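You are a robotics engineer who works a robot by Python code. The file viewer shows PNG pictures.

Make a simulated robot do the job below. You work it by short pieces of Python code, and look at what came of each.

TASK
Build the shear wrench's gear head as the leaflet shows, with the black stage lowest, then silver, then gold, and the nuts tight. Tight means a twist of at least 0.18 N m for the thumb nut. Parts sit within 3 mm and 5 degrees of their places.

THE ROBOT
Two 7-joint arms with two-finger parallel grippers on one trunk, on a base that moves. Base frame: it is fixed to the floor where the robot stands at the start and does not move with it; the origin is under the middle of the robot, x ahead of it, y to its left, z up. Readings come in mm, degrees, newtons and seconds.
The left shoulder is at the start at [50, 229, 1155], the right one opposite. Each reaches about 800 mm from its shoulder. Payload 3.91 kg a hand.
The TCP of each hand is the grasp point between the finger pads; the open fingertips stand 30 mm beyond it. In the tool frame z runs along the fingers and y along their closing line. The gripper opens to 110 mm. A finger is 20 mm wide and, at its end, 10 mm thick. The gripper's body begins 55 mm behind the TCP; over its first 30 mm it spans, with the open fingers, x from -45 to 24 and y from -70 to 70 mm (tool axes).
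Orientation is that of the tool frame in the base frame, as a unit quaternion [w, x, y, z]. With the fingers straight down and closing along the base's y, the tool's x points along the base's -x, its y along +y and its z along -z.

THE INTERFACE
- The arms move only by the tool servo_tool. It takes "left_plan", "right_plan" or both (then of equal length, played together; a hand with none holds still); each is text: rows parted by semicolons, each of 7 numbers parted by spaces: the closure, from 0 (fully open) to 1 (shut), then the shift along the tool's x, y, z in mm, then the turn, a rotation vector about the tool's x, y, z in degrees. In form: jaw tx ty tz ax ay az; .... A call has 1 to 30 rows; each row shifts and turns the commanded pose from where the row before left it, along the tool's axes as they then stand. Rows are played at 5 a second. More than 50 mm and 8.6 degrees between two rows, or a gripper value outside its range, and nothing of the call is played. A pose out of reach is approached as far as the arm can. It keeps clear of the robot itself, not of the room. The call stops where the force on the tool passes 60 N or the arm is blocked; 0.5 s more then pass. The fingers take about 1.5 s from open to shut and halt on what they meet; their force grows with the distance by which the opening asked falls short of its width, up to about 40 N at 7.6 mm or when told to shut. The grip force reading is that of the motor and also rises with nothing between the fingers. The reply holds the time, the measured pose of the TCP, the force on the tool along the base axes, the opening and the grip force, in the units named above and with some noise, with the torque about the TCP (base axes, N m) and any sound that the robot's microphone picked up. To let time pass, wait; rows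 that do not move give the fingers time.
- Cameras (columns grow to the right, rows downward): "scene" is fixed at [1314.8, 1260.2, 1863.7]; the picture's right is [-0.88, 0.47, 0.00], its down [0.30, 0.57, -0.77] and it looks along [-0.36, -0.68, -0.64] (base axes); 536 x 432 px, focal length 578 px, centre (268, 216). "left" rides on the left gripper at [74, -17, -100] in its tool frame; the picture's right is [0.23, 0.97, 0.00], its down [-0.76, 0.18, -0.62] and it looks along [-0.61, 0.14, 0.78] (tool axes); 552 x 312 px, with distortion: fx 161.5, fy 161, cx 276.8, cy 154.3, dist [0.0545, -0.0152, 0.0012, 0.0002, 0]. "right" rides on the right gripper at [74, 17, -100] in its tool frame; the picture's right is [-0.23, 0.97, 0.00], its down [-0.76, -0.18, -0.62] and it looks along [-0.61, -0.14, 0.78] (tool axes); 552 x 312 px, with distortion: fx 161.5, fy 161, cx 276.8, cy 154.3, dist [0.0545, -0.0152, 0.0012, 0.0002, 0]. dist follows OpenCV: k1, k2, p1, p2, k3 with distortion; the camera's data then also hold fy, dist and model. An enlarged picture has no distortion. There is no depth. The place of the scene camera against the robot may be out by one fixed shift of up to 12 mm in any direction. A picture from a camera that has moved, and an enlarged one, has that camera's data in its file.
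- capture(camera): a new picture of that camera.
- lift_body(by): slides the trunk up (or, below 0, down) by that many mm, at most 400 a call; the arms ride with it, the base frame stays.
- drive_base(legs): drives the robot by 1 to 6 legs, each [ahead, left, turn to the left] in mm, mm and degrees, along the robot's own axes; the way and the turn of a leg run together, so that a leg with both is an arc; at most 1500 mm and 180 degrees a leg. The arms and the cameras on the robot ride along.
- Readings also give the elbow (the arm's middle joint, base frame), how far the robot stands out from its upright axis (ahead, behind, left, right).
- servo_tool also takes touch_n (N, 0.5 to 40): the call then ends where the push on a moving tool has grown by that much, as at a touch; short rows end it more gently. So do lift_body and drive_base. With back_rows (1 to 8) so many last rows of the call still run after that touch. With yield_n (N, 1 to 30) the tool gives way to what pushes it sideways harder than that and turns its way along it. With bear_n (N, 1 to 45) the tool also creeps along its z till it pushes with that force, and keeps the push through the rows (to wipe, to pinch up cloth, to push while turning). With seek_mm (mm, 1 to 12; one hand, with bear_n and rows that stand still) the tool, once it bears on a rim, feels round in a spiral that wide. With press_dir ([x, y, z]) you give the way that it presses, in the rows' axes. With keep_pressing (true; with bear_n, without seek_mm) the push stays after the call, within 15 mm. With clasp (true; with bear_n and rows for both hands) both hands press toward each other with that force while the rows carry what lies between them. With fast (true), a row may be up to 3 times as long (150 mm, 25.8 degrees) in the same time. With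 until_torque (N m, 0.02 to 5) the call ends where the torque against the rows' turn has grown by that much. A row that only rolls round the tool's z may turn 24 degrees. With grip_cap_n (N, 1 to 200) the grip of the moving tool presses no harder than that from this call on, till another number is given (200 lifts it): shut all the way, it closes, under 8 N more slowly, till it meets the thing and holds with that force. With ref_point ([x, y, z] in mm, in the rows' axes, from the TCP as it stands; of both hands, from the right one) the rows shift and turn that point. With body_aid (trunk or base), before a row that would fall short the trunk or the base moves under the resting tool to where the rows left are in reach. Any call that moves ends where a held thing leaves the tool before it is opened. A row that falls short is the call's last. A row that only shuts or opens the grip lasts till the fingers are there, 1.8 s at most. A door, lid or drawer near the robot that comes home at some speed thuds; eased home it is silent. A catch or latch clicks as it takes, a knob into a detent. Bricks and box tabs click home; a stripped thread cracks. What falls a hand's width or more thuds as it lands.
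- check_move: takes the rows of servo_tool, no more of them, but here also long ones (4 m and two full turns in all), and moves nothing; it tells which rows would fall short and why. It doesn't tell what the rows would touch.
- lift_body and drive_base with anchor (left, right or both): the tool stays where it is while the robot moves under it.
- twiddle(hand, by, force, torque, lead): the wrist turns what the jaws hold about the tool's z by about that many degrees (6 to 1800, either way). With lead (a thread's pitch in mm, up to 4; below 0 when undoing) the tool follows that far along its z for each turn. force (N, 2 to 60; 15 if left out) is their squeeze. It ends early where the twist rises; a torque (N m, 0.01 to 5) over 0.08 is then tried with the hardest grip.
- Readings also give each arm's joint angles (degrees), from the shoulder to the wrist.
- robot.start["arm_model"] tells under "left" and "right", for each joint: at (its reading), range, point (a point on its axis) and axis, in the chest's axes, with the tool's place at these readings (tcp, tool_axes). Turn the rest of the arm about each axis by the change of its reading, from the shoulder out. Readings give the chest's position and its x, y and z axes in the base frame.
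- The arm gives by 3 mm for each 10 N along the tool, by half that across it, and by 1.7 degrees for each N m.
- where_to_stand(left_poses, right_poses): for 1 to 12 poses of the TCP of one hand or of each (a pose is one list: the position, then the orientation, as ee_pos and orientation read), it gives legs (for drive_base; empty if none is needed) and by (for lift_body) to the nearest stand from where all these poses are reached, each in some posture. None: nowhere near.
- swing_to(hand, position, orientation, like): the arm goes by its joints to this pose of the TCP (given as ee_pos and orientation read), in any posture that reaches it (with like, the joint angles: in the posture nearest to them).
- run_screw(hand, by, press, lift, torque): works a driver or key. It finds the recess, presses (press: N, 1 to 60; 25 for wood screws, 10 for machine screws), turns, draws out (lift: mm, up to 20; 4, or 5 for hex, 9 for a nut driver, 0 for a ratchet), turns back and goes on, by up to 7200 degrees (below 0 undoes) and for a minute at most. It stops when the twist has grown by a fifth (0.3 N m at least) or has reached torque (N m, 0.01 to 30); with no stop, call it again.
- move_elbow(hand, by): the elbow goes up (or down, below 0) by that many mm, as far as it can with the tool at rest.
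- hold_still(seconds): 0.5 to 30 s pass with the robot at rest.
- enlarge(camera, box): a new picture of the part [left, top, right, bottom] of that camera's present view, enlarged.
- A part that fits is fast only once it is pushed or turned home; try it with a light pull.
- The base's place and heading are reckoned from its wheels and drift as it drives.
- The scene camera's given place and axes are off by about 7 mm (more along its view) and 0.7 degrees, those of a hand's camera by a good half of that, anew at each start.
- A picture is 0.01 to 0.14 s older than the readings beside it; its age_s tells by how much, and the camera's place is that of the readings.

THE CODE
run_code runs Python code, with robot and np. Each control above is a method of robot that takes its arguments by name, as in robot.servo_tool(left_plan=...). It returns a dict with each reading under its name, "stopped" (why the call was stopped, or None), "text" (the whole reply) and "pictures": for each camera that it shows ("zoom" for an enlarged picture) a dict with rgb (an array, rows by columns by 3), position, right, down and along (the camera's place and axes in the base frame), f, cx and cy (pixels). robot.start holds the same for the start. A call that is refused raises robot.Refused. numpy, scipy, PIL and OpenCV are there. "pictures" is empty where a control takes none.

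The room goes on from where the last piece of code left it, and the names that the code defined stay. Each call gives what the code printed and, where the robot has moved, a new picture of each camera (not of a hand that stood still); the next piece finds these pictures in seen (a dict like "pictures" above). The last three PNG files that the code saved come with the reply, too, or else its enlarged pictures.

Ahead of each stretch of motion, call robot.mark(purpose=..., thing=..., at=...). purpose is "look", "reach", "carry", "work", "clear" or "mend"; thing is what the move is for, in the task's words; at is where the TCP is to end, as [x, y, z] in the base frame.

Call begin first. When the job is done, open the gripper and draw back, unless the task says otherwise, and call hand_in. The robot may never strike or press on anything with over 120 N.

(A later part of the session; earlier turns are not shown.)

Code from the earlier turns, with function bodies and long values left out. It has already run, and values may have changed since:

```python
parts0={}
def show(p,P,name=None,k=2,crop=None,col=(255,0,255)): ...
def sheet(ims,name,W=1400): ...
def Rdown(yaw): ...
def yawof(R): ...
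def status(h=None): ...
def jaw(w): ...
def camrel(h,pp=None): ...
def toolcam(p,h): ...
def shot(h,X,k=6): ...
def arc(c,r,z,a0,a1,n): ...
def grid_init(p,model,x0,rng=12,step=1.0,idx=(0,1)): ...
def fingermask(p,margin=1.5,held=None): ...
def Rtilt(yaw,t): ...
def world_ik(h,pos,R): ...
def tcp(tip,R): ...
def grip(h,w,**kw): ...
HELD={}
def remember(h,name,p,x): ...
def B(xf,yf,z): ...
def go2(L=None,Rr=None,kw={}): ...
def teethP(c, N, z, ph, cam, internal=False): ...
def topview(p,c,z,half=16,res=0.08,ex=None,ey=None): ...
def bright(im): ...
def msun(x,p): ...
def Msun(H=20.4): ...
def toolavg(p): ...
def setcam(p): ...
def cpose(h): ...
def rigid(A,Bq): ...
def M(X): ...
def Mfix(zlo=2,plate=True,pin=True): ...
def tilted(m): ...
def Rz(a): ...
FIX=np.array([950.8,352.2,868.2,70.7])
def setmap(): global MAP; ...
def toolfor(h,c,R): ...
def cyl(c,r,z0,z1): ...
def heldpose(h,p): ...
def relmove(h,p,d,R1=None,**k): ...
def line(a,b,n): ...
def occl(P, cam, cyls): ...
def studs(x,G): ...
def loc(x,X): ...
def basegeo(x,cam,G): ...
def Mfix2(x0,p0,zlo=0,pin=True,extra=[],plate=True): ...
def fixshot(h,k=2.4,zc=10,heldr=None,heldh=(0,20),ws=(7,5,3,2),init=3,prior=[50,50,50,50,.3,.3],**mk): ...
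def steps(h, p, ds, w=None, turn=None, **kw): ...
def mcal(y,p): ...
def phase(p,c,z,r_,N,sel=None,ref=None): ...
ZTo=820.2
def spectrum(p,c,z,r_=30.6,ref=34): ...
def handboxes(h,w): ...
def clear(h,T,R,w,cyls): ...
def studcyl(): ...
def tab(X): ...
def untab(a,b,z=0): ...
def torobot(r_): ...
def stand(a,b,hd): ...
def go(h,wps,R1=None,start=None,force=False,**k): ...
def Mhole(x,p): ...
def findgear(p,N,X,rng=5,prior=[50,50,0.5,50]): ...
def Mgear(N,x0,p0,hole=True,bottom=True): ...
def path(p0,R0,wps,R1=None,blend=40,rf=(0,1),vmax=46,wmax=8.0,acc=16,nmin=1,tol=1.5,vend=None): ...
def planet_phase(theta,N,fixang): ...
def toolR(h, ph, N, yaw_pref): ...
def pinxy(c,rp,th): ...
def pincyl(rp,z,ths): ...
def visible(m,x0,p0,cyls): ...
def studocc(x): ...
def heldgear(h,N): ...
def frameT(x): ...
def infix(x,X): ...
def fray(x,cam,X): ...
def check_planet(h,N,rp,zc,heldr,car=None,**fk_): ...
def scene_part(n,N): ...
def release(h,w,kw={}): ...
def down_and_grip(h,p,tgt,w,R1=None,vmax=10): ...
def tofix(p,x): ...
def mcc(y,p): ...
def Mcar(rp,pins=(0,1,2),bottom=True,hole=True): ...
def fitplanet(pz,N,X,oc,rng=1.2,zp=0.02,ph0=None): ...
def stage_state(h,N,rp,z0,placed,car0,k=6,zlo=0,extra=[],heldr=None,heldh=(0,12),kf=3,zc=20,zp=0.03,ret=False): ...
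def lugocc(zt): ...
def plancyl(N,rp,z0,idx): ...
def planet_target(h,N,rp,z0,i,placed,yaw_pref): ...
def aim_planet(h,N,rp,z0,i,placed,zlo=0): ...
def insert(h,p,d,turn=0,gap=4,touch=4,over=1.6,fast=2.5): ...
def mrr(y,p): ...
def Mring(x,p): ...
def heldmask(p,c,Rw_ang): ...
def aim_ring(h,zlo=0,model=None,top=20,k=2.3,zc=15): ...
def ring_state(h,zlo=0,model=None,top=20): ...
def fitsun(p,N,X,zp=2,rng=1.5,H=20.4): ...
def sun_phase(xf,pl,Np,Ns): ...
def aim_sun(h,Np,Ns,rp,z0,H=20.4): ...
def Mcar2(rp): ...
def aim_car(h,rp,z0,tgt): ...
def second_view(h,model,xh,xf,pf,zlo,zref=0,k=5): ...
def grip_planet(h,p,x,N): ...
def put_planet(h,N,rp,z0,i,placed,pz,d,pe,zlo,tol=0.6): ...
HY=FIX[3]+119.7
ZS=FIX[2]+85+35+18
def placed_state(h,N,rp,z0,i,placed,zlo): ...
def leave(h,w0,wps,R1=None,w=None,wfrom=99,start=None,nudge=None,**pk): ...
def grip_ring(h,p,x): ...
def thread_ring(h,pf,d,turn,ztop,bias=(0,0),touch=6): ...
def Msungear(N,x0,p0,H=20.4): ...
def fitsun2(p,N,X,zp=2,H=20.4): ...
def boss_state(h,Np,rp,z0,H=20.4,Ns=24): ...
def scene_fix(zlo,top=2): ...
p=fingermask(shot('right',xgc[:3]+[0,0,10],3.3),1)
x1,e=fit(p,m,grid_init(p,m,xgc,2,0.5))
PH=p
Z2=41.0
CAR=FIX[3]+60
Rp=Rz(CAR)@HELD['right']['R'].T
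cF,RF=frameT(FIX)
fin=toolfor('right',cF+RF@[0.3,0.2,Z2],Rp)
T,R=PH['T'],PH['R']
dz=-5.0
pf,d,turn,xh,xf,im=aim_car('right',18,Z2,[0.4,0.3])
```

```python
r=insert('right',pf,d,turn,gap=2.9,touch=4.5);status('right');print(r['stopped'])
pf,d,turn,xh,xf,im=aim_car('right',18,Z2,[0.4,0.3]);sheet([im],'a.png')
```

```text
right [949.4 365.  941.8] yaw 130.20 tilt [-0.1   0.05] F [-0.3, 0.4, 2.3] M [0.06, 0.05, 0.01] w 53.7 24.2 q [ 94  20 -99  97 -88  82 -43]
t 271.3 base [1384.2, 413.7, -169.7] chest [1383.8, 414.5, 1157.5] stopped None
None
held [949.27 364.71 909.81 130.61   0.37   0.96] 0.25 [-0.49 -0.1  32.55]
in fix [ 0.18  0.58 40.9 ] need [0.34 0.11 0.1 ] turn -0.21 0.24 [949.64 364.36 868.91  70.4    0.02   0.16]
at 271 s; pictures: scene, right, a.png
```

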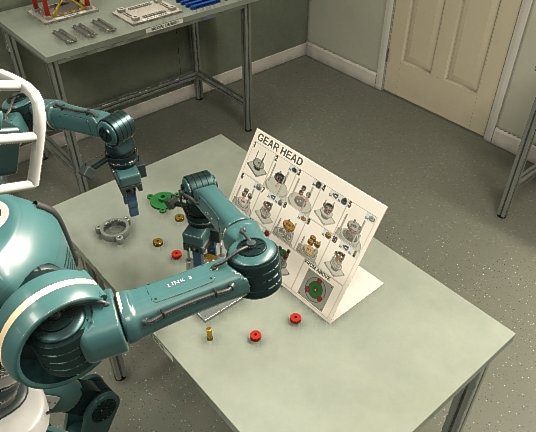

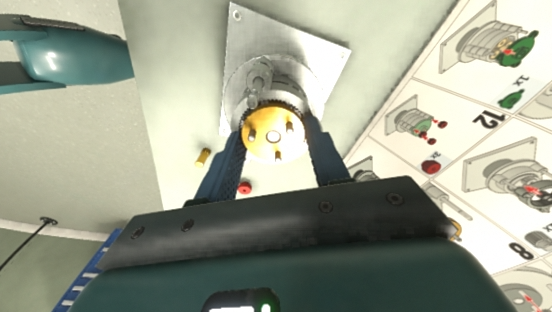

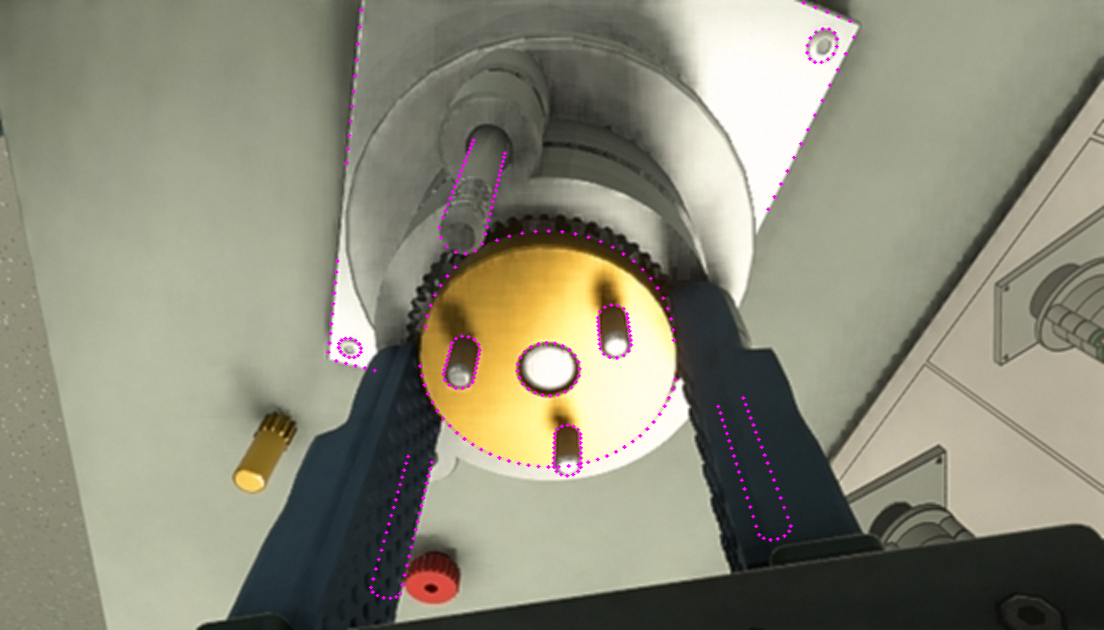

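```python
print(HY,untab(-75,-205,1000))
T=pf['T'];W=untab(-75,-205,1000)
robot.mark(purpose='clear',thing='gold carrier',at=[float(v) for v in W])
r=leave('right',62,[T+[0,0,66],W],Rdown(160),w=30,start=(T,pf['R']),rf=(.35,1),blend=22);status('right')
print({k:v for k,v in parts0.items() if k in('gp1','gp2','gp3','gs')})
X=M([*parts0['gp3'][:2],ZTo]);print(X)
p=fingermask(shot('left',X+[0,0,8],5),1);x,e,m=findgear(p,24,X,6,prior=[50,50,.05,50]);print(x,e)
xf,xc,pl_,im,pz=stage_state('left',24,18,Z2,[],CAR,k=6,zlo=40.9,kf=4)
sheet([show(p,m(x,p)[0]),im],'a.png')
```

```text
189.8 [ 988.91  578.97 1000.  ]
right [990.  580.2 998.2] yaw 160.08 tilt [ 0.07 -0.25] F [0.3, -0.3, 0.1] M [-0.01, -0.01, -0.02] w 29.9 0.1 q [100  63 -94 127 -84  91 -86]
t 274.8 base [1384.2, 413.7, -169.7] chest [1383.9, 414.5, 1156.9] stopped None
{'gp1': array([1013.36, -168.06,  835.  ]), 'gp2': array([951.52,  63.24, 835.  ]), 'gp3': array([1039.08,  130.89,  835.  ]), 'gs': array([1045.3 ,  485.79,  863.  ])}
[993.14 146.17 820.2 ]
[991.96 148.12 820.2   -0.13] 0.2487461205750576
fix [949.87 364.73 869.55  70.09   0.01   0.11] e 0.23
carrier [ 0.29 -0.03 41.  ] angle to studs 60.28 e 0.25
at 275 s; pictures: scene, right, a.png
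```

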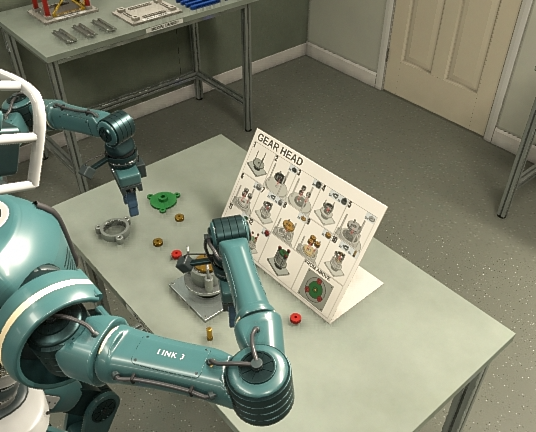

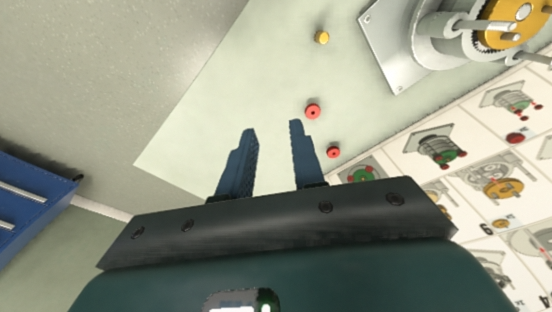

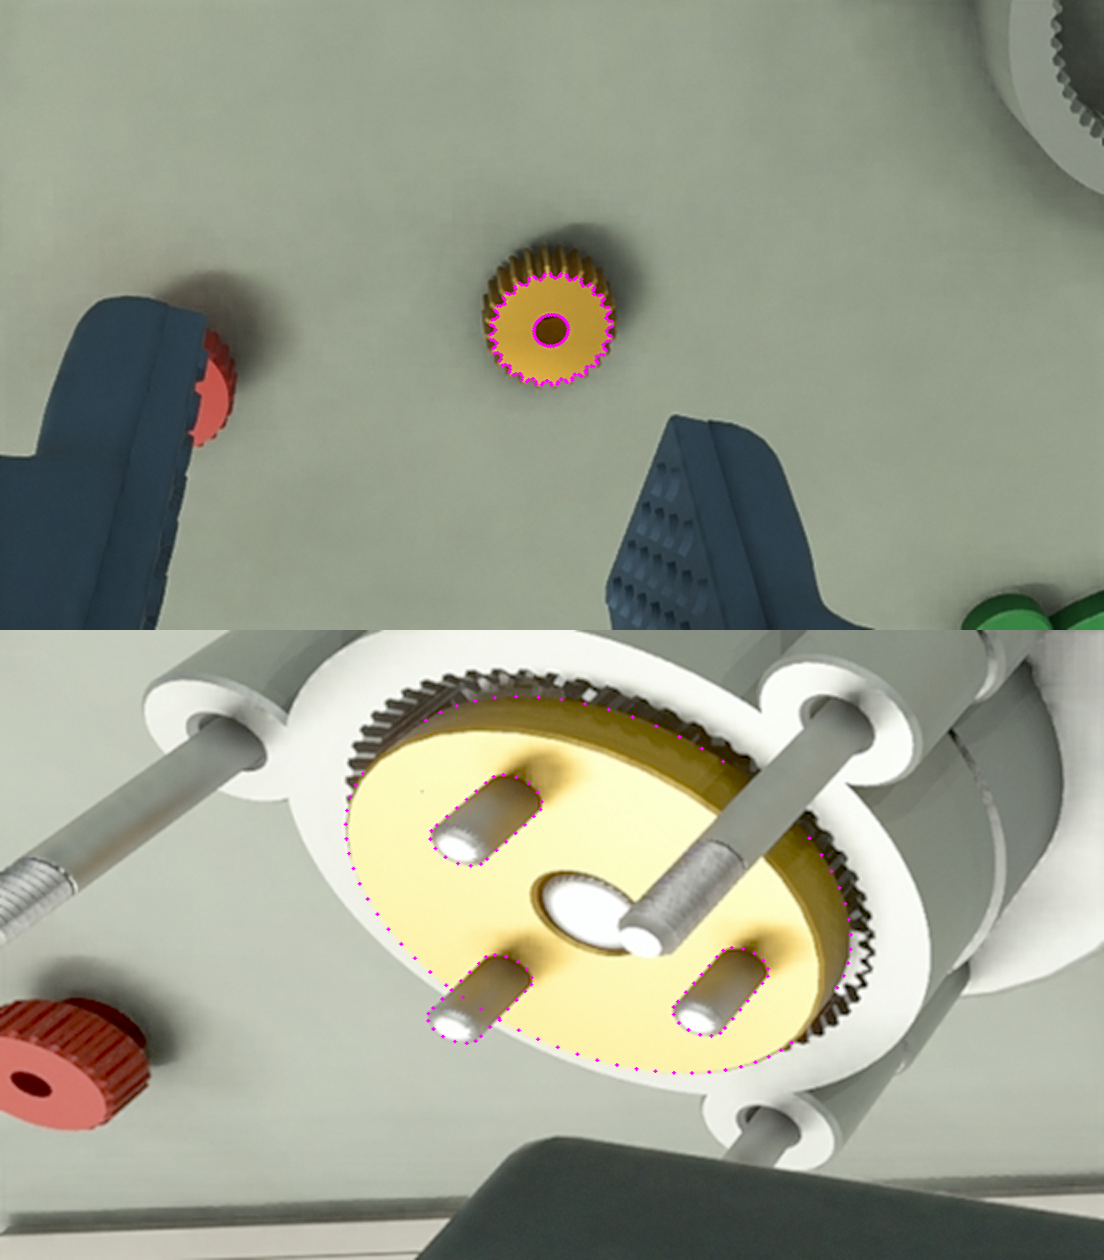

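```python
h='left';N=24
Rg=Rdown(180);tg=tcp(x[:3]+[0,0,3.0],Rg)
robot.mark(purpose='reach',thing='gold planet',at=[float(v) for v in tg])
r=go(h,[tg+[0,0,70],tg+[0,0,25]],Rg,w=40,blend=30);status(h)
p=fingermask(shot(h,x[:3]+[0,0,8],6),0.5);x,e,m=findgear(p,N,x[:3],5,prior=[50,50,.05,50]);print(x,e,p['R'].T@(x[:3]-p['T']))
sheet([show(p,m(x,p)[0])],'a.png')
if e<0.4:
    p=grip_planet(h,p,x,N)
    fin,Rp=planet_target(h,N,18,Z2,1,[],HY+0);print(fin)
```

```text
left [992.1 148.3 877.3] yaw 179.77 tilt [-0.23  0.12] F [0.2, -0.1, 0.5] M [-0.03, 0.01, 0.01] w 40.2 0.1 q [ 75  47 -88 107  78 -85  50]
t 276.5 base [1384.2, 413.6, -169.7] chest [1384.5, 415.0, 1155.9] stopped None
[992.26 148.54 820.2   -0.16] 0.00987695127744466 [ 1.01  0.64 56.7 ]
left [991.6 147.5 852.5] yaw 179.77 tilt [-0.11  0.  ] F [-0.3, -0.4, -0.2] M [-0.01, 0.01, 0.03] w 22.4 19.1 q [ 73  46 -89 105  75 -82  49]
t 278.9 base [1384.2, 413.7, -169.7] chest [1384.5, 415.0, 1155.9] stopped None
in hand [ 0.39 -0.01 33.75] 0.01
yaw -172.4 [(2.7, 'tip', 'pin'), (13.7, 'tip', 'pin'), (19.3, 'finger', 'stud2')]
[943.42 347.23 952.05]
at 279 s; pictures: scene, left, a.png
```

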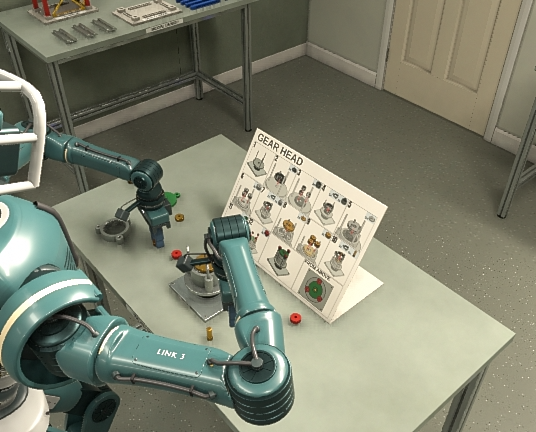

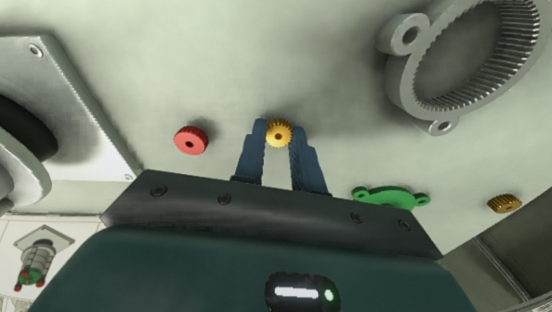

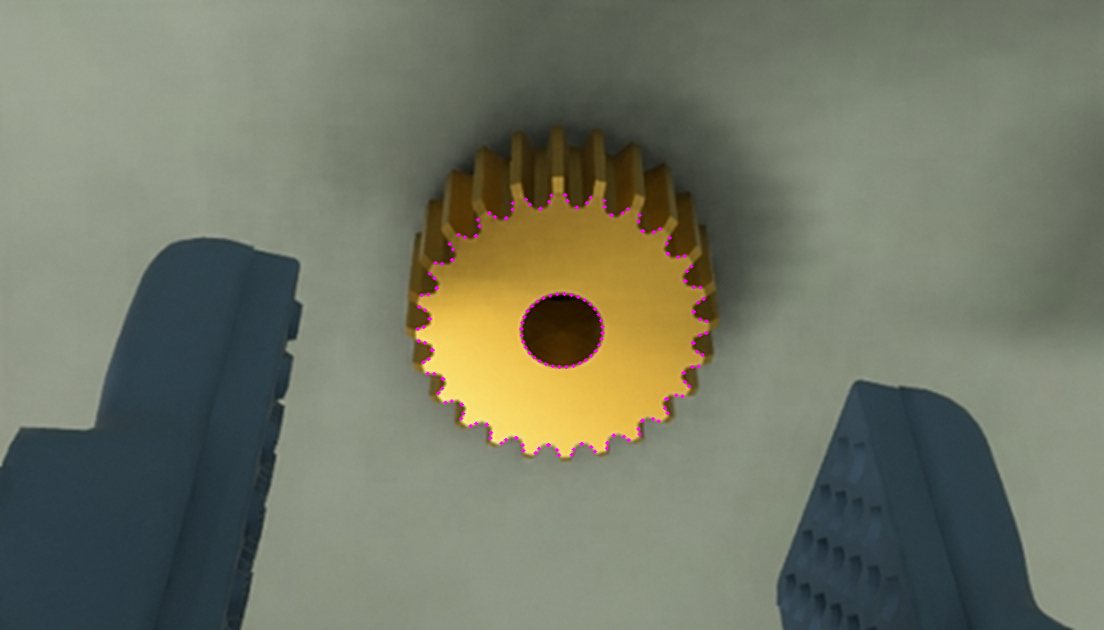

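```python
robot.mark(purpose='carry',thing='gold planet',at=[float(v) for v in fin])
T=p['T'];hov=fin+[0,0,16.5]
r=go(h,[np.r_[T[:2],ZS+8],np.r_[fin[:2],ZS+8],hov],Rp,start=(T,p['R']),blend=[70,24],rf=(.1,.8));status(h)
pz,d,pe,im,xf,xg=aim_planet(h,N,18,Z2,1,[],zlo=40.9);sheet([im],'a.png')
```

```text
left [943.1 345.9 969.7] yaw -172.32 tilt [0.22 0.13] F [0.2, 0.3, -0.6] M [-0.03, 0.0, -0.02] w 22.4 19.5 q [ 87  12 -85  89  87 -94  74]
t 282.1 base [1384.2, 413.7, -169.7] chest [1383.9, 414.5, 1155.5] stopped None
gear [943.47 346.2  935.56   7.57] 0.23 [ 0.19  0.03 34.01]
fix [949.13 363.84 868.02  70.13  -0.02   0.01] e 0.22
carrier [ 0.    0.1  40.99] angle to studs 60.22 e 0.25
need [ -0.39   0.79 -18.55] turn -0.4
at 282 s; pictures: scene, left, a.png
```

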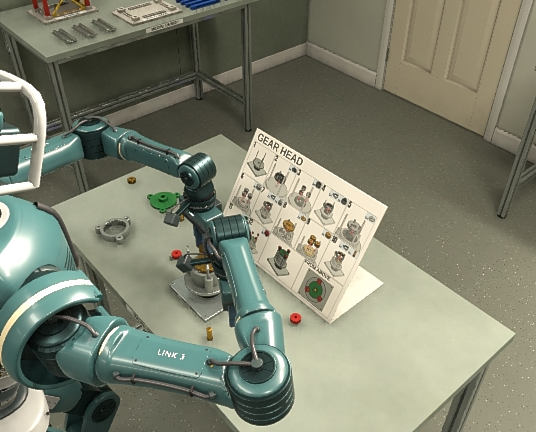

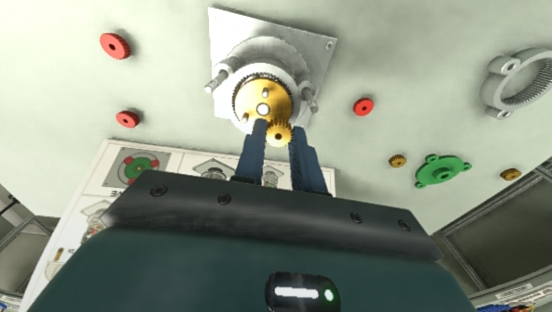

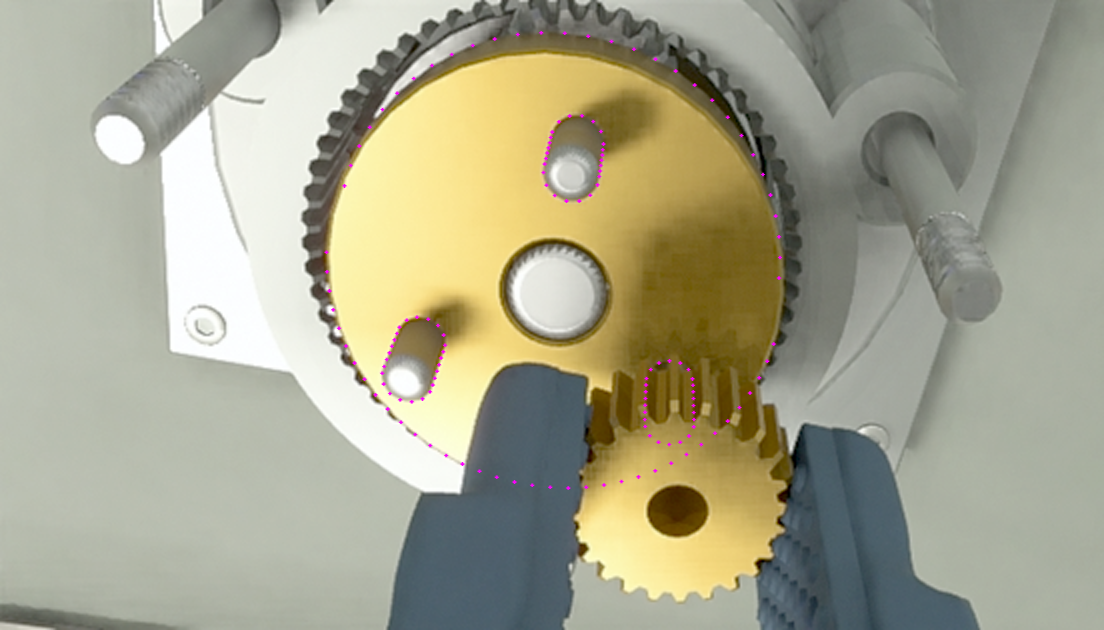

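```python
p,im=put_planet(h,N,18,Z2,1,[],pz,d,pe,zlo=40.9)
pz,xf,off,im2=placed_state(h,N,18,Z2,1,[],zlo=40.9);sheet([im2],'a.png')
```

```text
gear [942.33 347.01 931.12   7.09] 0.05 [ 0.23  0.01 33.94]
fix [948.32 363.76 868.75  70.12   0.02   0.02] e 0.20
carrier [ 0.11 -0.   40.98] angle to studs 60.23 e 0.24
need [  0.04  -0.2  -13.39] turn 0.1
left [941.3 347.4 950.6] yaw -172.89 tilt [0.1  0.24] F [0.4, -1.1, 0.8] M [0.0, -0.05, 0.05] w 22.4 20.3 q [ 85  12 -86  88  85 -93  73]
t 285.7 base [1384.2, 413.7, -169.7] chest [1384.0, 414.5, 1155.5] stopped stopped in row 9 (left hand): the force on the tool changed by as much as was asked; the commanded pose now lies on the row's line, as far along as the tool got
gear in fix [-17.51   0.3   49.69] r 17.51 tool [ 0.31  0.06 33.79] 0.23891058988920003 0.2210370039720167
fix [949.17 363.87 867.45  70.15   0.02  -0.03] e 0.22
carrier [-0.15 -0.06 41.  ] angle to studs 60.08 e 0.24
held gear in fix [-17.52   0.26  49.61] off nominal [0.48 0.26]
at 286 s; pictures: scene, left, a.png
```

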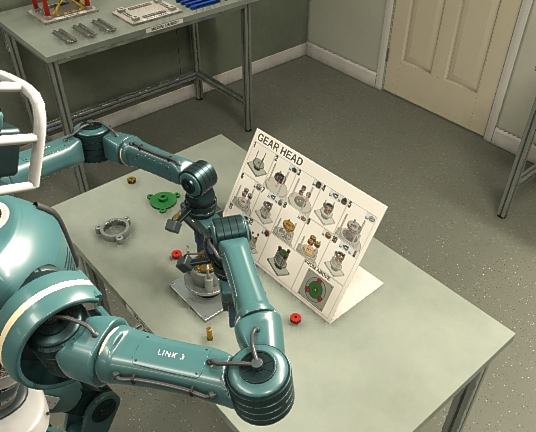

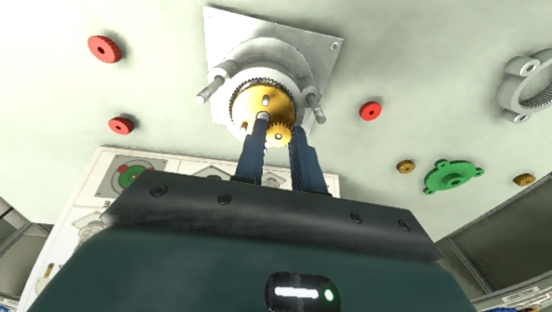

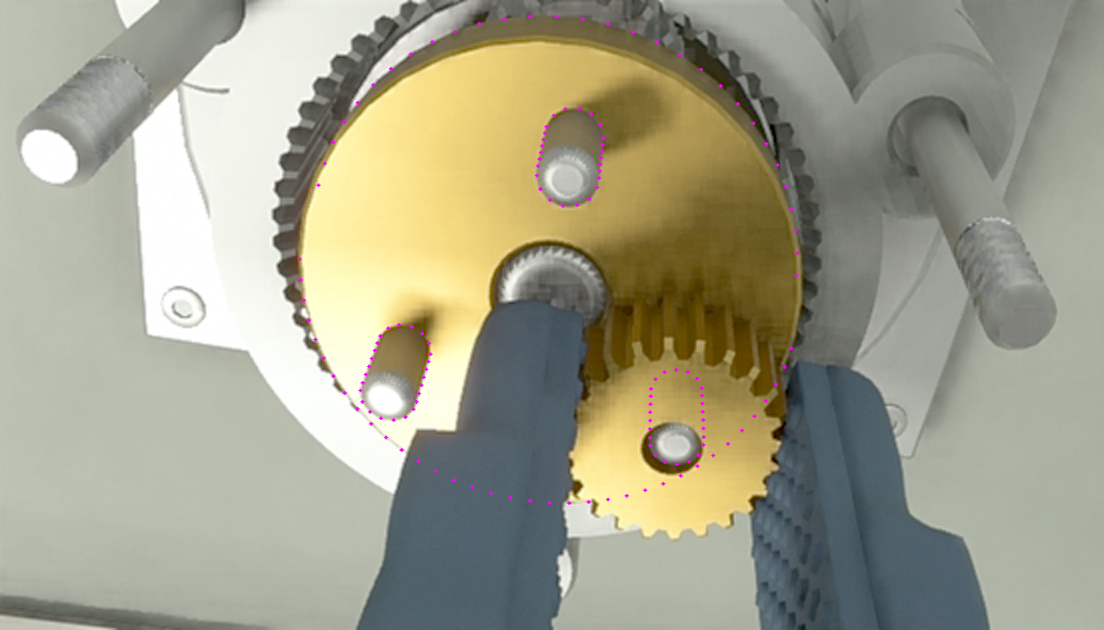

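```python
X=M([*parts0['gp2'][:2],ZTo]);p=fingermask(shot(h,X+[0,0,8],6),1);x,e,m=findgear(p,24,X,6,prior=[50,50,.05,50]);print(X,x,e);ims=[show(p,m(x,p)[0],k=1)]
assert np.hypot(*(x[:2]-X[:2]))<8
Rg=Rdown(165);tg=tcp(x[:3]+[0,0,3.0],Rg);T=pz['T']
robot.mark(purpose='reach',thing='gold planet',at=[float(v) for v in tg])
r=leave(h,29.5,[np.r_[T[:2],ZS+6],np.r_[tg[:2],ZS+6],tg+[0,0,25]],Rg,w=40,start=(T,pz['R']),blend=[22,70],rf=(.25,.85));status(h)
p=fingermask(shot(h,x[:3]+[0,0,8],6),0.5);x,e,m=findgear(p,N,x[:3],6,prior=[50,50,.05,50]);print(x,e,p['R'].T@(x[:3]-p['T']))
ims.append(show(p,m(x,p)[0],k=1));sheet(ims,'a.png')
if e<0.4:
    p=grip_planet(h,p,x,N)
    fin,Rp=planet_target(h,N,18,Z2,0,[1],CAR);print(fin)
```

```text
[903.18  81.75 820.2 ] [902.66  86.64 820.2   -1.68] 0.24266278760673762
left [902.6  86.9 877.9] yaw 164.94 tilt [-0.06 -0.45] F [-1.0, -1.2, 0.3] M [0.01, -0.02, 0.01] w 40.2 0.0 q [ 77  40 -85  81  80 -85  15]
t 289.7 base [1384.2, 413.7, -169.7] chest [1384.0, 414.4, 1155.4] stopped None
[902.38  83.45 819.47  -1.84] 0.015589926438282775 [ 0.19  1.87 59.5 ]
left [902.   85.  853.5] yaw 164.94 tilt [-0.06 -0.45] F [-0.2, 0.2, -0.8] M [-0.01, -0.02, -0.01] w 22.0 19.1 q [ 75  40 -87  79  80 -82  14]
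t 292.1 base [1384.2, 413.7, -169.7] chest [1384.0, 416.0, 1154.8] stopped None
in hand [-0.38 -0.12 32.8 ] 0.22
yaw 129.8 [(3.7, 'tip', 'planet1'), (4.9, 'finger', 'stud0'), (5.3, 'finger', 'stud1')]
[938.66 377.76 951.1 ]
at 292 s; pictures: scene, left, a.png
```

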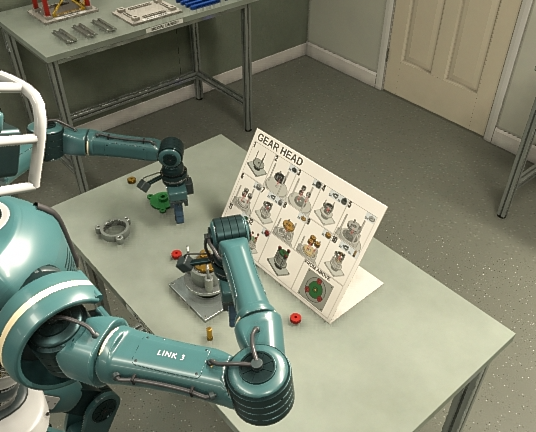

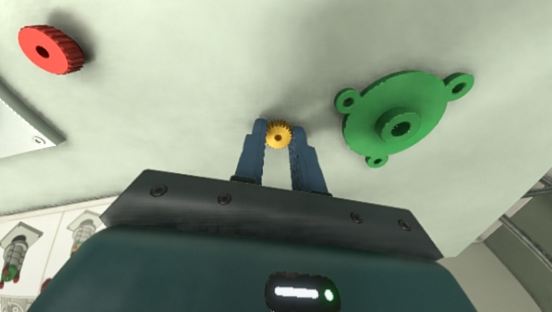

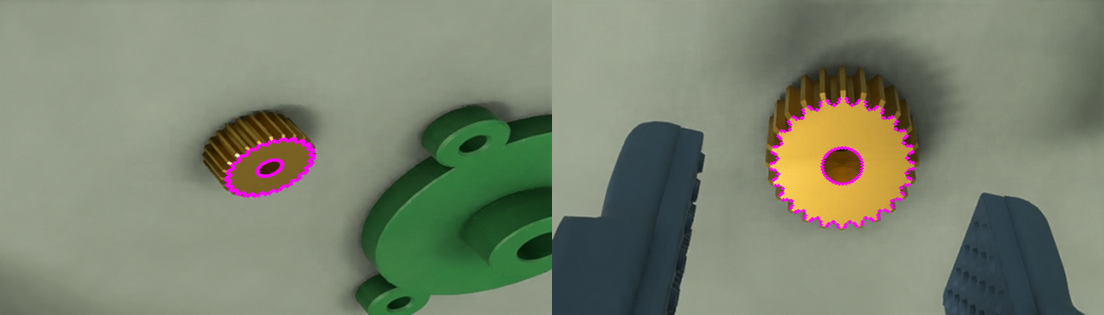

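```python
Xc=M([*parts0['cover'][:2],ZTo]);pc1=fingermask(shot(h,Xc+[0,0,8],3),1)
robot.mark(purpose='carry',thing='gold planet',at=[float(v) for v in fin])
T=p['T'];hov=fin+[0,0,16.5]
r=go(h,[np.r_[T[:2],ZS+8],np.r_[fin[:2],ZS+8],hov],Rp,start=(T,p['R']),blend=[70,22],rf=(.1,.8));status(h)
pz,d,pe,im,xf,xg=aim_planet(h,N,18,Z2,0,[1],zlo=40.9);sheet([im,pc1['rgb']],'a.png')
```

```text
left [938.6 377.4 968.5] yaw 130.20 tilt [-0.37  0.3 ] F [-0.3, 0.1, -0.6] M [0.0, -0.02, 0.0] w 22.0 19.8 q [ 86   7 -84  85  85 -94  17]
t 295.6 base [1384.2, 413.7, -169.7] chest [1383.7, 414.0, 1158.4] stopped None
gear [939.2  377.78 937.29 -37.07] 0.25 [ 0.28 -0.15 31.83]
fix [948.89 365.63 868.4   70.14   0.18   0.09] e 0.17
carrier [ 0.12 -0.24 41.  ] angle to studs 59.87 e 0.26
planet 1 r 17.78 angle 59.96 ring phase error -0.3 deg score 0.74
need [ -1.77   1.4  -19.89] turn -0.2
at 296 s; pictures: scene, left, a.png
```

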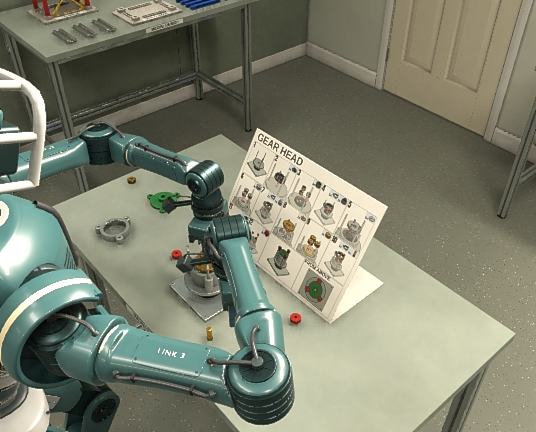

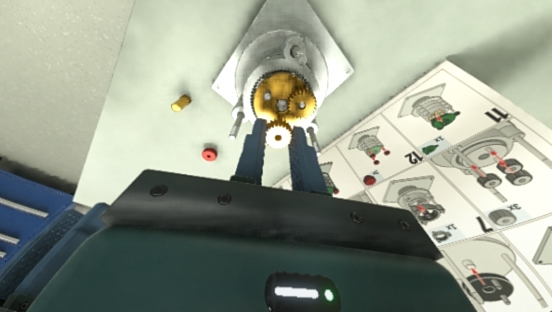

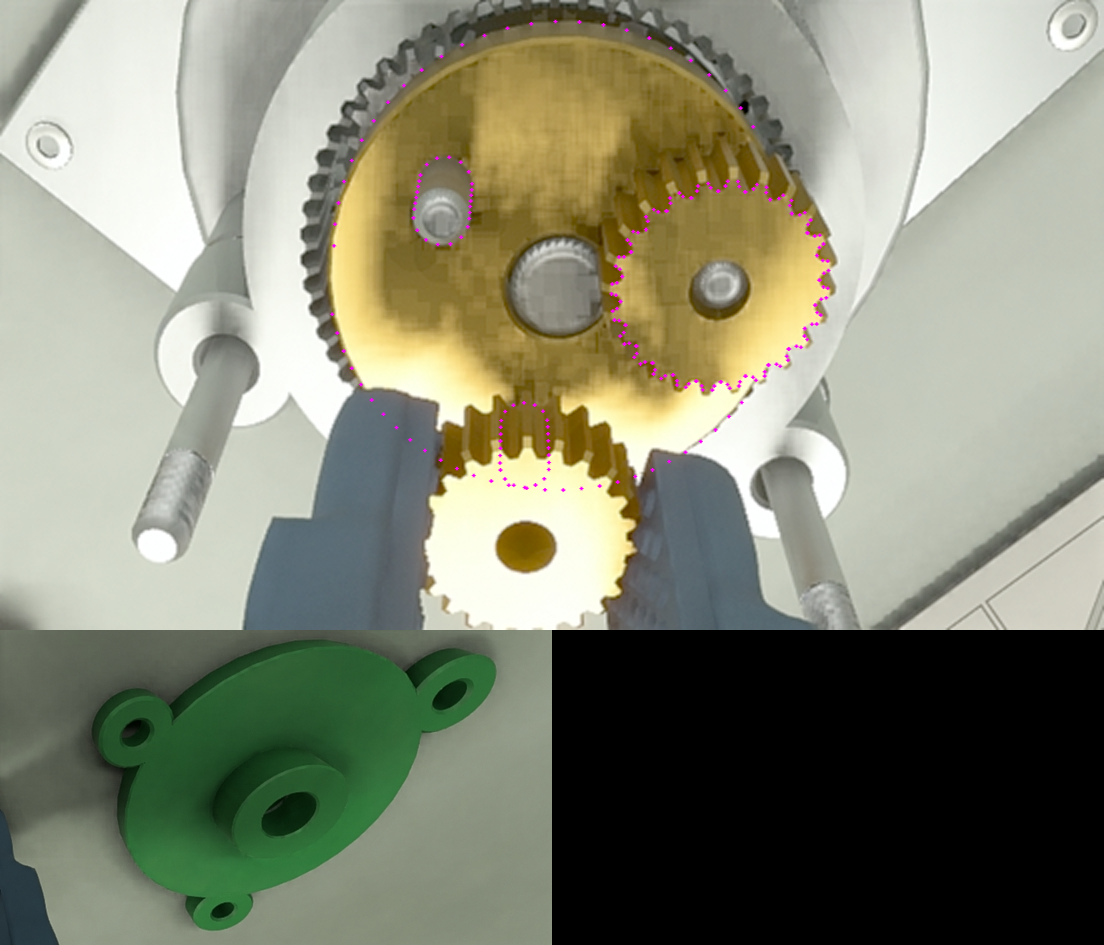

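```python
p,im=put_planet(h,N,18,Z2,0,[1],pz,d,pe,zlo=40.9)
pz,xf,off,im2=placed_state(h,N,18,Z2,0,[1],zlo=40.9);sheet([im2],'a.png')
```

```text
gear [936.21 378.31 930.9  -37.5 ] 0.24 [ 0.08 -0.16 32.19]
fix [948.76 364.61 869.51  70.2    0.12   0.05] e 0.23
carrier [ 0.05 -0.28 41.  ] angle to studs 60.39 e 0.47
planet 1 r 17.73 angle 59.72 ring phase error -0.6 deg score 0.77
need [  0.88  -0.31 -12.39] turn -0.5
left [937.3 379.  950.6] yaw 129.84 tilt [-0.42  0.19] F [0.3, 0.0, 1.1] M [-0.02, -0.02, 0.01] w 22.0 19.2 q [ 86   6 -87  84  85 -92  16]
t 299.1 base [1384.2, 413.7, -169.7] chest [1383.8, 414.3, 1152.7] stopped stopped in row 9 (left hand): the force on the tool changed by as much as was asked; the commanded pose now lies on the row's line, as far along as the tool got
gear in fix [ 8.85 15.96 50.17] r 18.25 tool [ 0.18 -0.2  32.04] 0.027090948648498113 0.2269855188596952
fix [949.01 365.76 868.66  70.09   0.11   0.07] e 0.23
carrier [-0.5   0.24 41.  ] angle to studs 60.92 e 0.44
planet 1 r 17.43 angle 57.69 ring phase error -3.3 deg score 0.56
held gear in fix [ 8.84 16.   50.07] off nominal [-0.16  0.41]
at 299 s; pictures: scene, left, a.png
```

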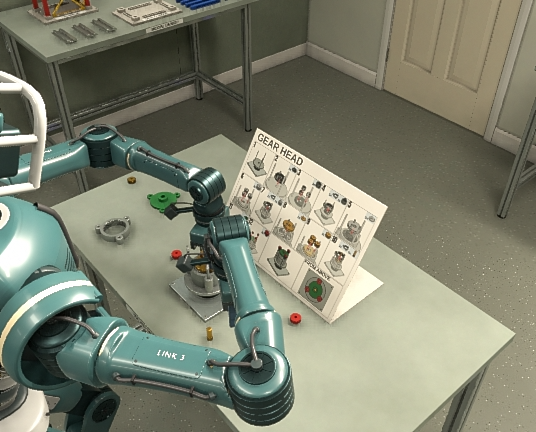

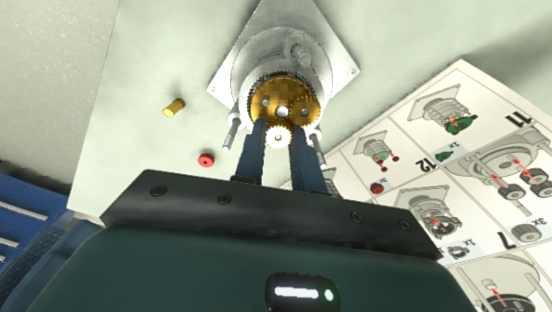

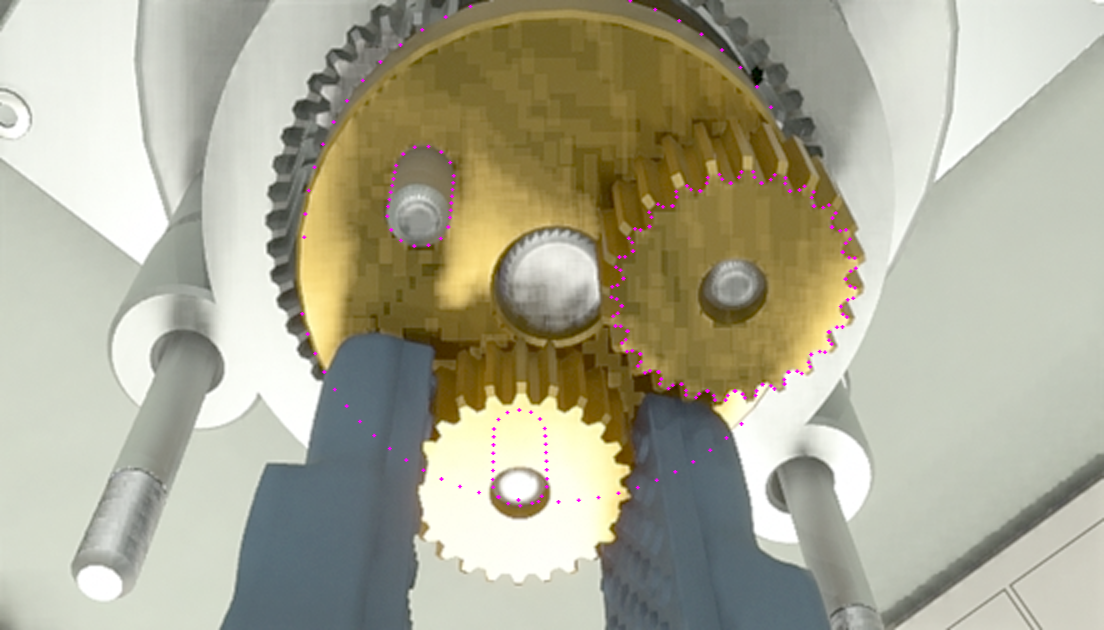

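```python
X=M([*parts0['gp1'][:2],ZTo]);print(X)
Rg=Rdown(175);tg=tcp(X+[0,0,3.0],Rg);T=pz['T']
robot.mark(purpose='reach',thing='gold planet',at=[float(v) for v in tg])
r=leave(h,29.5,[np.r_[T[:2],ZS+6],np.r_[tg[:2],ZS-10],tg+[0,0,28]],Rg,w=42,start=(T,pz['R']),blend=[22,90],rf=(.2,.85));status(h)
p=fingermask(shot(h,X+[0,0,8],6),0.5);x,e,m=findgear(p,N,X,8,prior=[50,50,.05,50]);print(x,e,p['R'].T@(x[:3]-p['T']))
pc2=fingermask(shot(h,Xc+[0,0,8],4),1)
sheet([show(p,m(x,p)[0],k=1),pc2['rgb']],'a.png')
if e<0.4 and np.hypot(*(x[:2]-X[:2]))<9:
    p=grip_planet(h,p,x,N)
    fin,Rp=planet_target(h,N,18,Z2,2,[0,1],CAR+60);print(fin)
```

```text
[ 956.59 -151.64  820.2 ]
left [ 957.  -153.8  882.7] yaw 175.19 tilt [-0.   -0.11] F [-0.1, -0.2, -1.2] M [-0.03, -0.05, 0.01] w 42.1 0.1 q [ 76  58 -82  62  85 -83 -11]
t 304.0 base [1384.2, 413.7, -169.7] chest [1384.1, 415.1, 1155.5] stopped None
[ 955.54 -146.79  819.44    2.09] 0.01451978953005557 [-1.68 -6.1  63.41]
left [ 956.1 -147.5  853.4] yaw 175.19 tilt [-0.   -0.11] F [-1.7, -0.3, 0.2] M [-0.01, -0.04, -0.04] w 22.2 20.2 q [ 72  57 -82  61  85 -79 -11]
t 306.3 base [1384.2, 413.7, -169.7] chest [1384.1, 415.2, 1155.4] stopped None
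in hand [-0.29 -0.06 33.59] 0.24
yaw -164.3 [(2.7, 'tip', 'planet0'), (4.5, 'finger', 'stud0'), (5.3, 'finger', 'stud2')]
[967.89 367.46 951.89]
at 306 s; pictures: scene, left, a.png
```

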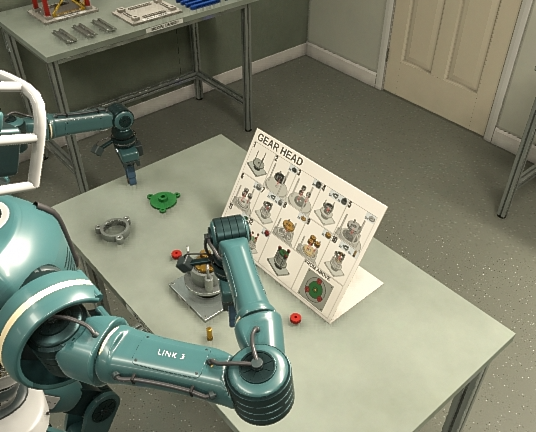

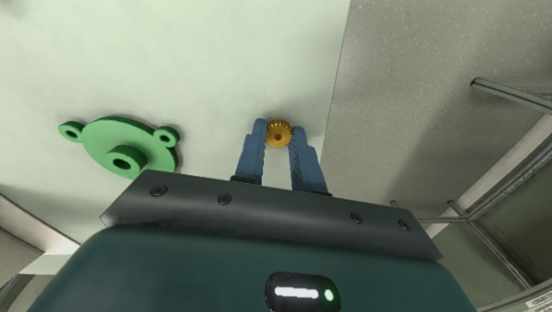

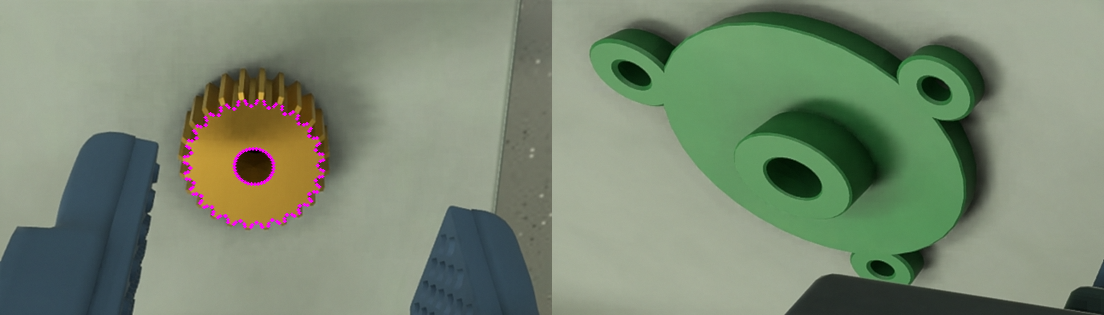

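```python
robot.mark(purpose='carry',thing='gold planet',at=[float(v) for v in fin])
T=p['T'];hov=fin+[0,0,16.5]
r=go(h,[np.r_[T[:2],ZS-5],np.r_[fin[:2],ZS+10],hov],Rp,start=(T,p['R']),blend=[90,22],rf=(.1,.8));status(h)
pz,d,pe,im,xf,xg=aim_planet(h,N,18,Z2,2,[0,1],zlo=40.9);sheet([im],'a.png')
```

```text
left [968.7 369.2 965.4] yaw -164.71 tilt [-0.1  -0.13] F [0.5, -0.3, -0.9] M [-0.01, -0.02, -0.01] w 22.2 19.4 q [ 88  10 -86  93  88 -94  88]
t 310.8 base [1384.2, 413.7, -169.7] chest [1384.0, 414.7, 1149.5] stopped None
gear [968.92 368.93 932.68  22.08] 0.23 [-0.11 -0.1  33.24]
fix [949.65 364.16 868.16  70.14   0.17  -0.09] e 0.18
carrier [-0.51  0.4  41.  ] angle to studs 59.96 e 0.23
planet 0 r 18.72 angle 57.76 ring phase error 4.1 deg score nan
planet 1 r 17.35 angle 56.66 ring phase error -4.7 deg score 0.23
need [ -2.06  -1.21 -15.52] turn 0.5
at 311 s; pictures: scene, left, a.png
```

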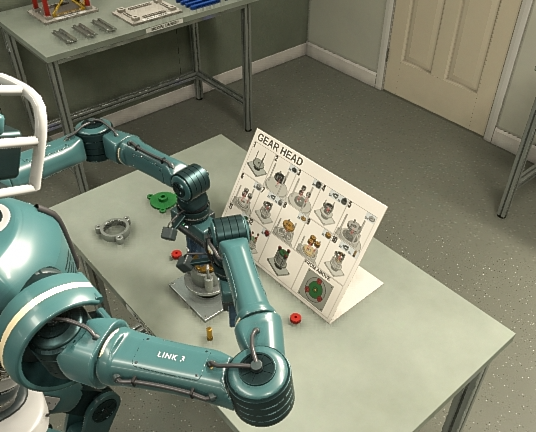

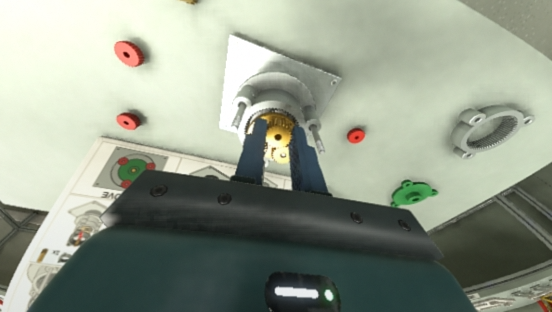

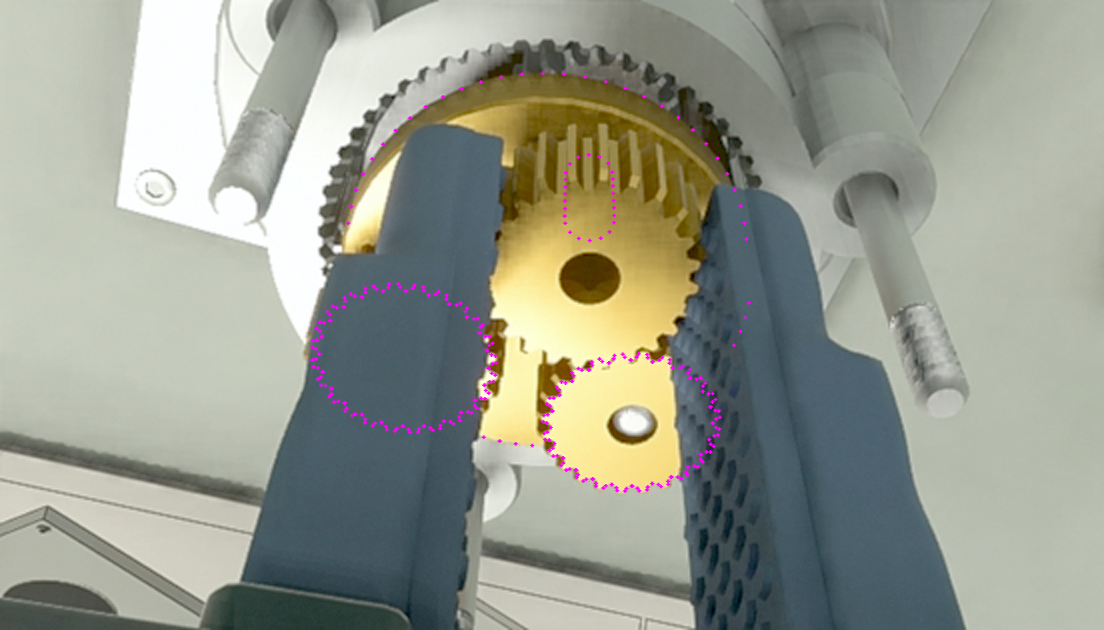

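```python
p,im=put_planet(h,N,18,Z2,2,[0,1],pz,d,pe,zlo=40.9)
pz,xf,off,im2=placed_state(h,N,18,Z2,2,[0,1],zlo=40.9);sheet([im2],'a.png')
```

```text
gear [965.99 368.18 931.07  22.52] 0.23 [-0.26 -0.09 33.48]
fix [948.79 364.65 868.21  70.14   0.11  -0.1 ] e 0.22
carrier [-0.56  0.43 41.  ] angle to studs 59.96 e 0.22
planet 0 r 19.31 angle 61.17 ring phase error -5.8 deg score nan
planet 1 r 17.33 angle 56.45 ring phase error -4.9 deg score 0.14
need [ -0.03   0.06 -13.86] turn 0.1
left [965.5 367.4 961. ] yaw -164.26 tilt [-0.07 -0.36] F [-1.0, -0.8, -0.2] M [0.01, -0.04, 0.02] w 22.2 19.1 q [ 87  10 -86  92  87 -94  88]
t 313.0 base [1384.2, 413.7, -169.7] chest [1384.0, 414.7, 1149.6] stopped stopped in row 5 (left hand): the force on the tool changed by as much as was asked; the commanded pose now lies on the row's line, as far along as the tool got
gear in fix [  9.44 -15.32  60.22] r 17.99 tool [ 0.03 -0.17 32.98] 0.20164592499568404 0.20924097351660273
fix [948.98 363.72 868.7   70.15   0.03  -0.06] e 0.14
carrier [-0.7  0.3 41. ] angle to studs 59.95 e 0.24
planet 0 r 19.31 angle 61.74 ring phase error -4.9 deg score nan
planet 1 r 17.53 angle 55.71 ring phase error -6.6 deg score 0.19
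held gear in fix [  9.35 -15.3   60.24] off nominal [0.35 0.29]
at 313 s; pictures: scene, left, a.png
```

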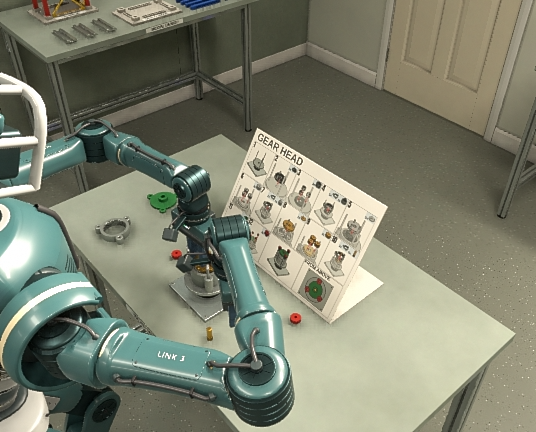

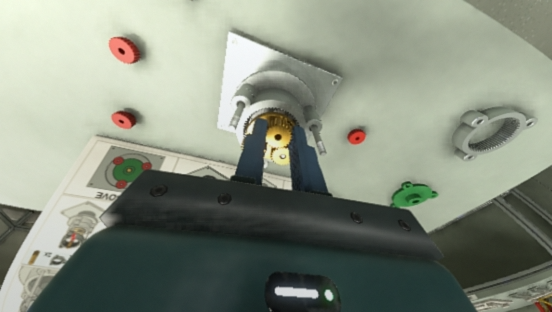

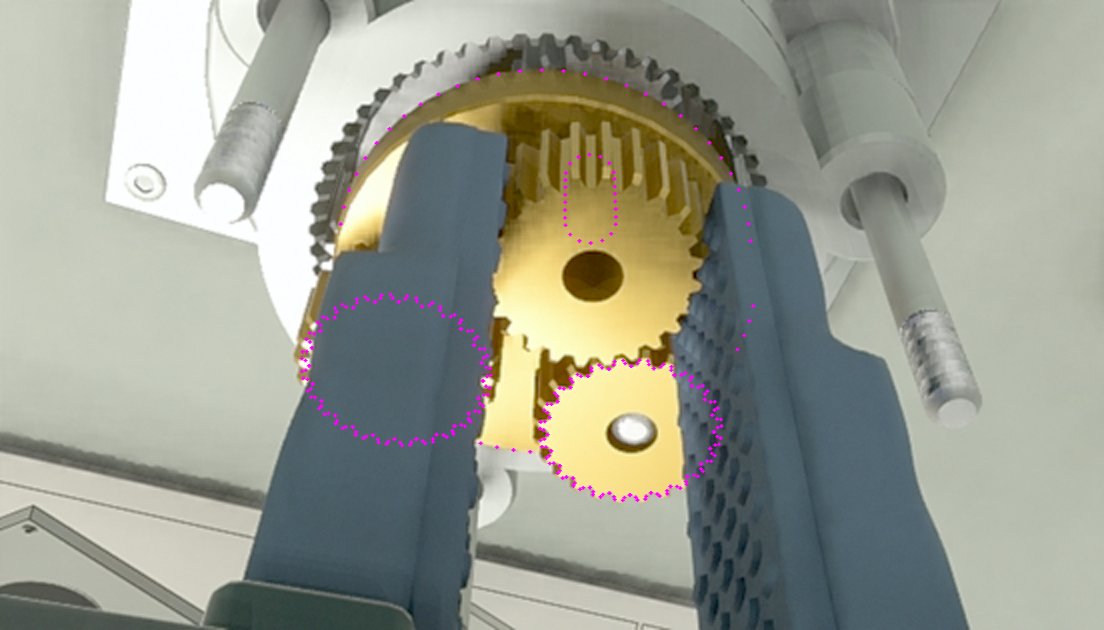

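```python
xfr,xcr,plr,imr,pr=stage_state('right',24,18,Z2,[0,1],CAR,k=8,zlo=40.9,kf=4)
sheet([imr,show(dict(pr,rgb=bright(pr['rgb'])),None)],'a.png')
```

```text
fix [950.3  365.94 871.97  70.4   -0.03   0.  ] e 0.23
carrier [-0.78  0.82 41.  ] angle to studs 60.70 e 0.10
planet 0 r 19.47 angle 58.49 ring phase error -3.9 deg score -0.01
planet 1 r 16.78 angle 53.01 ring phase error -3.2 deg score nan
at 313 s; pictures: a.png
```

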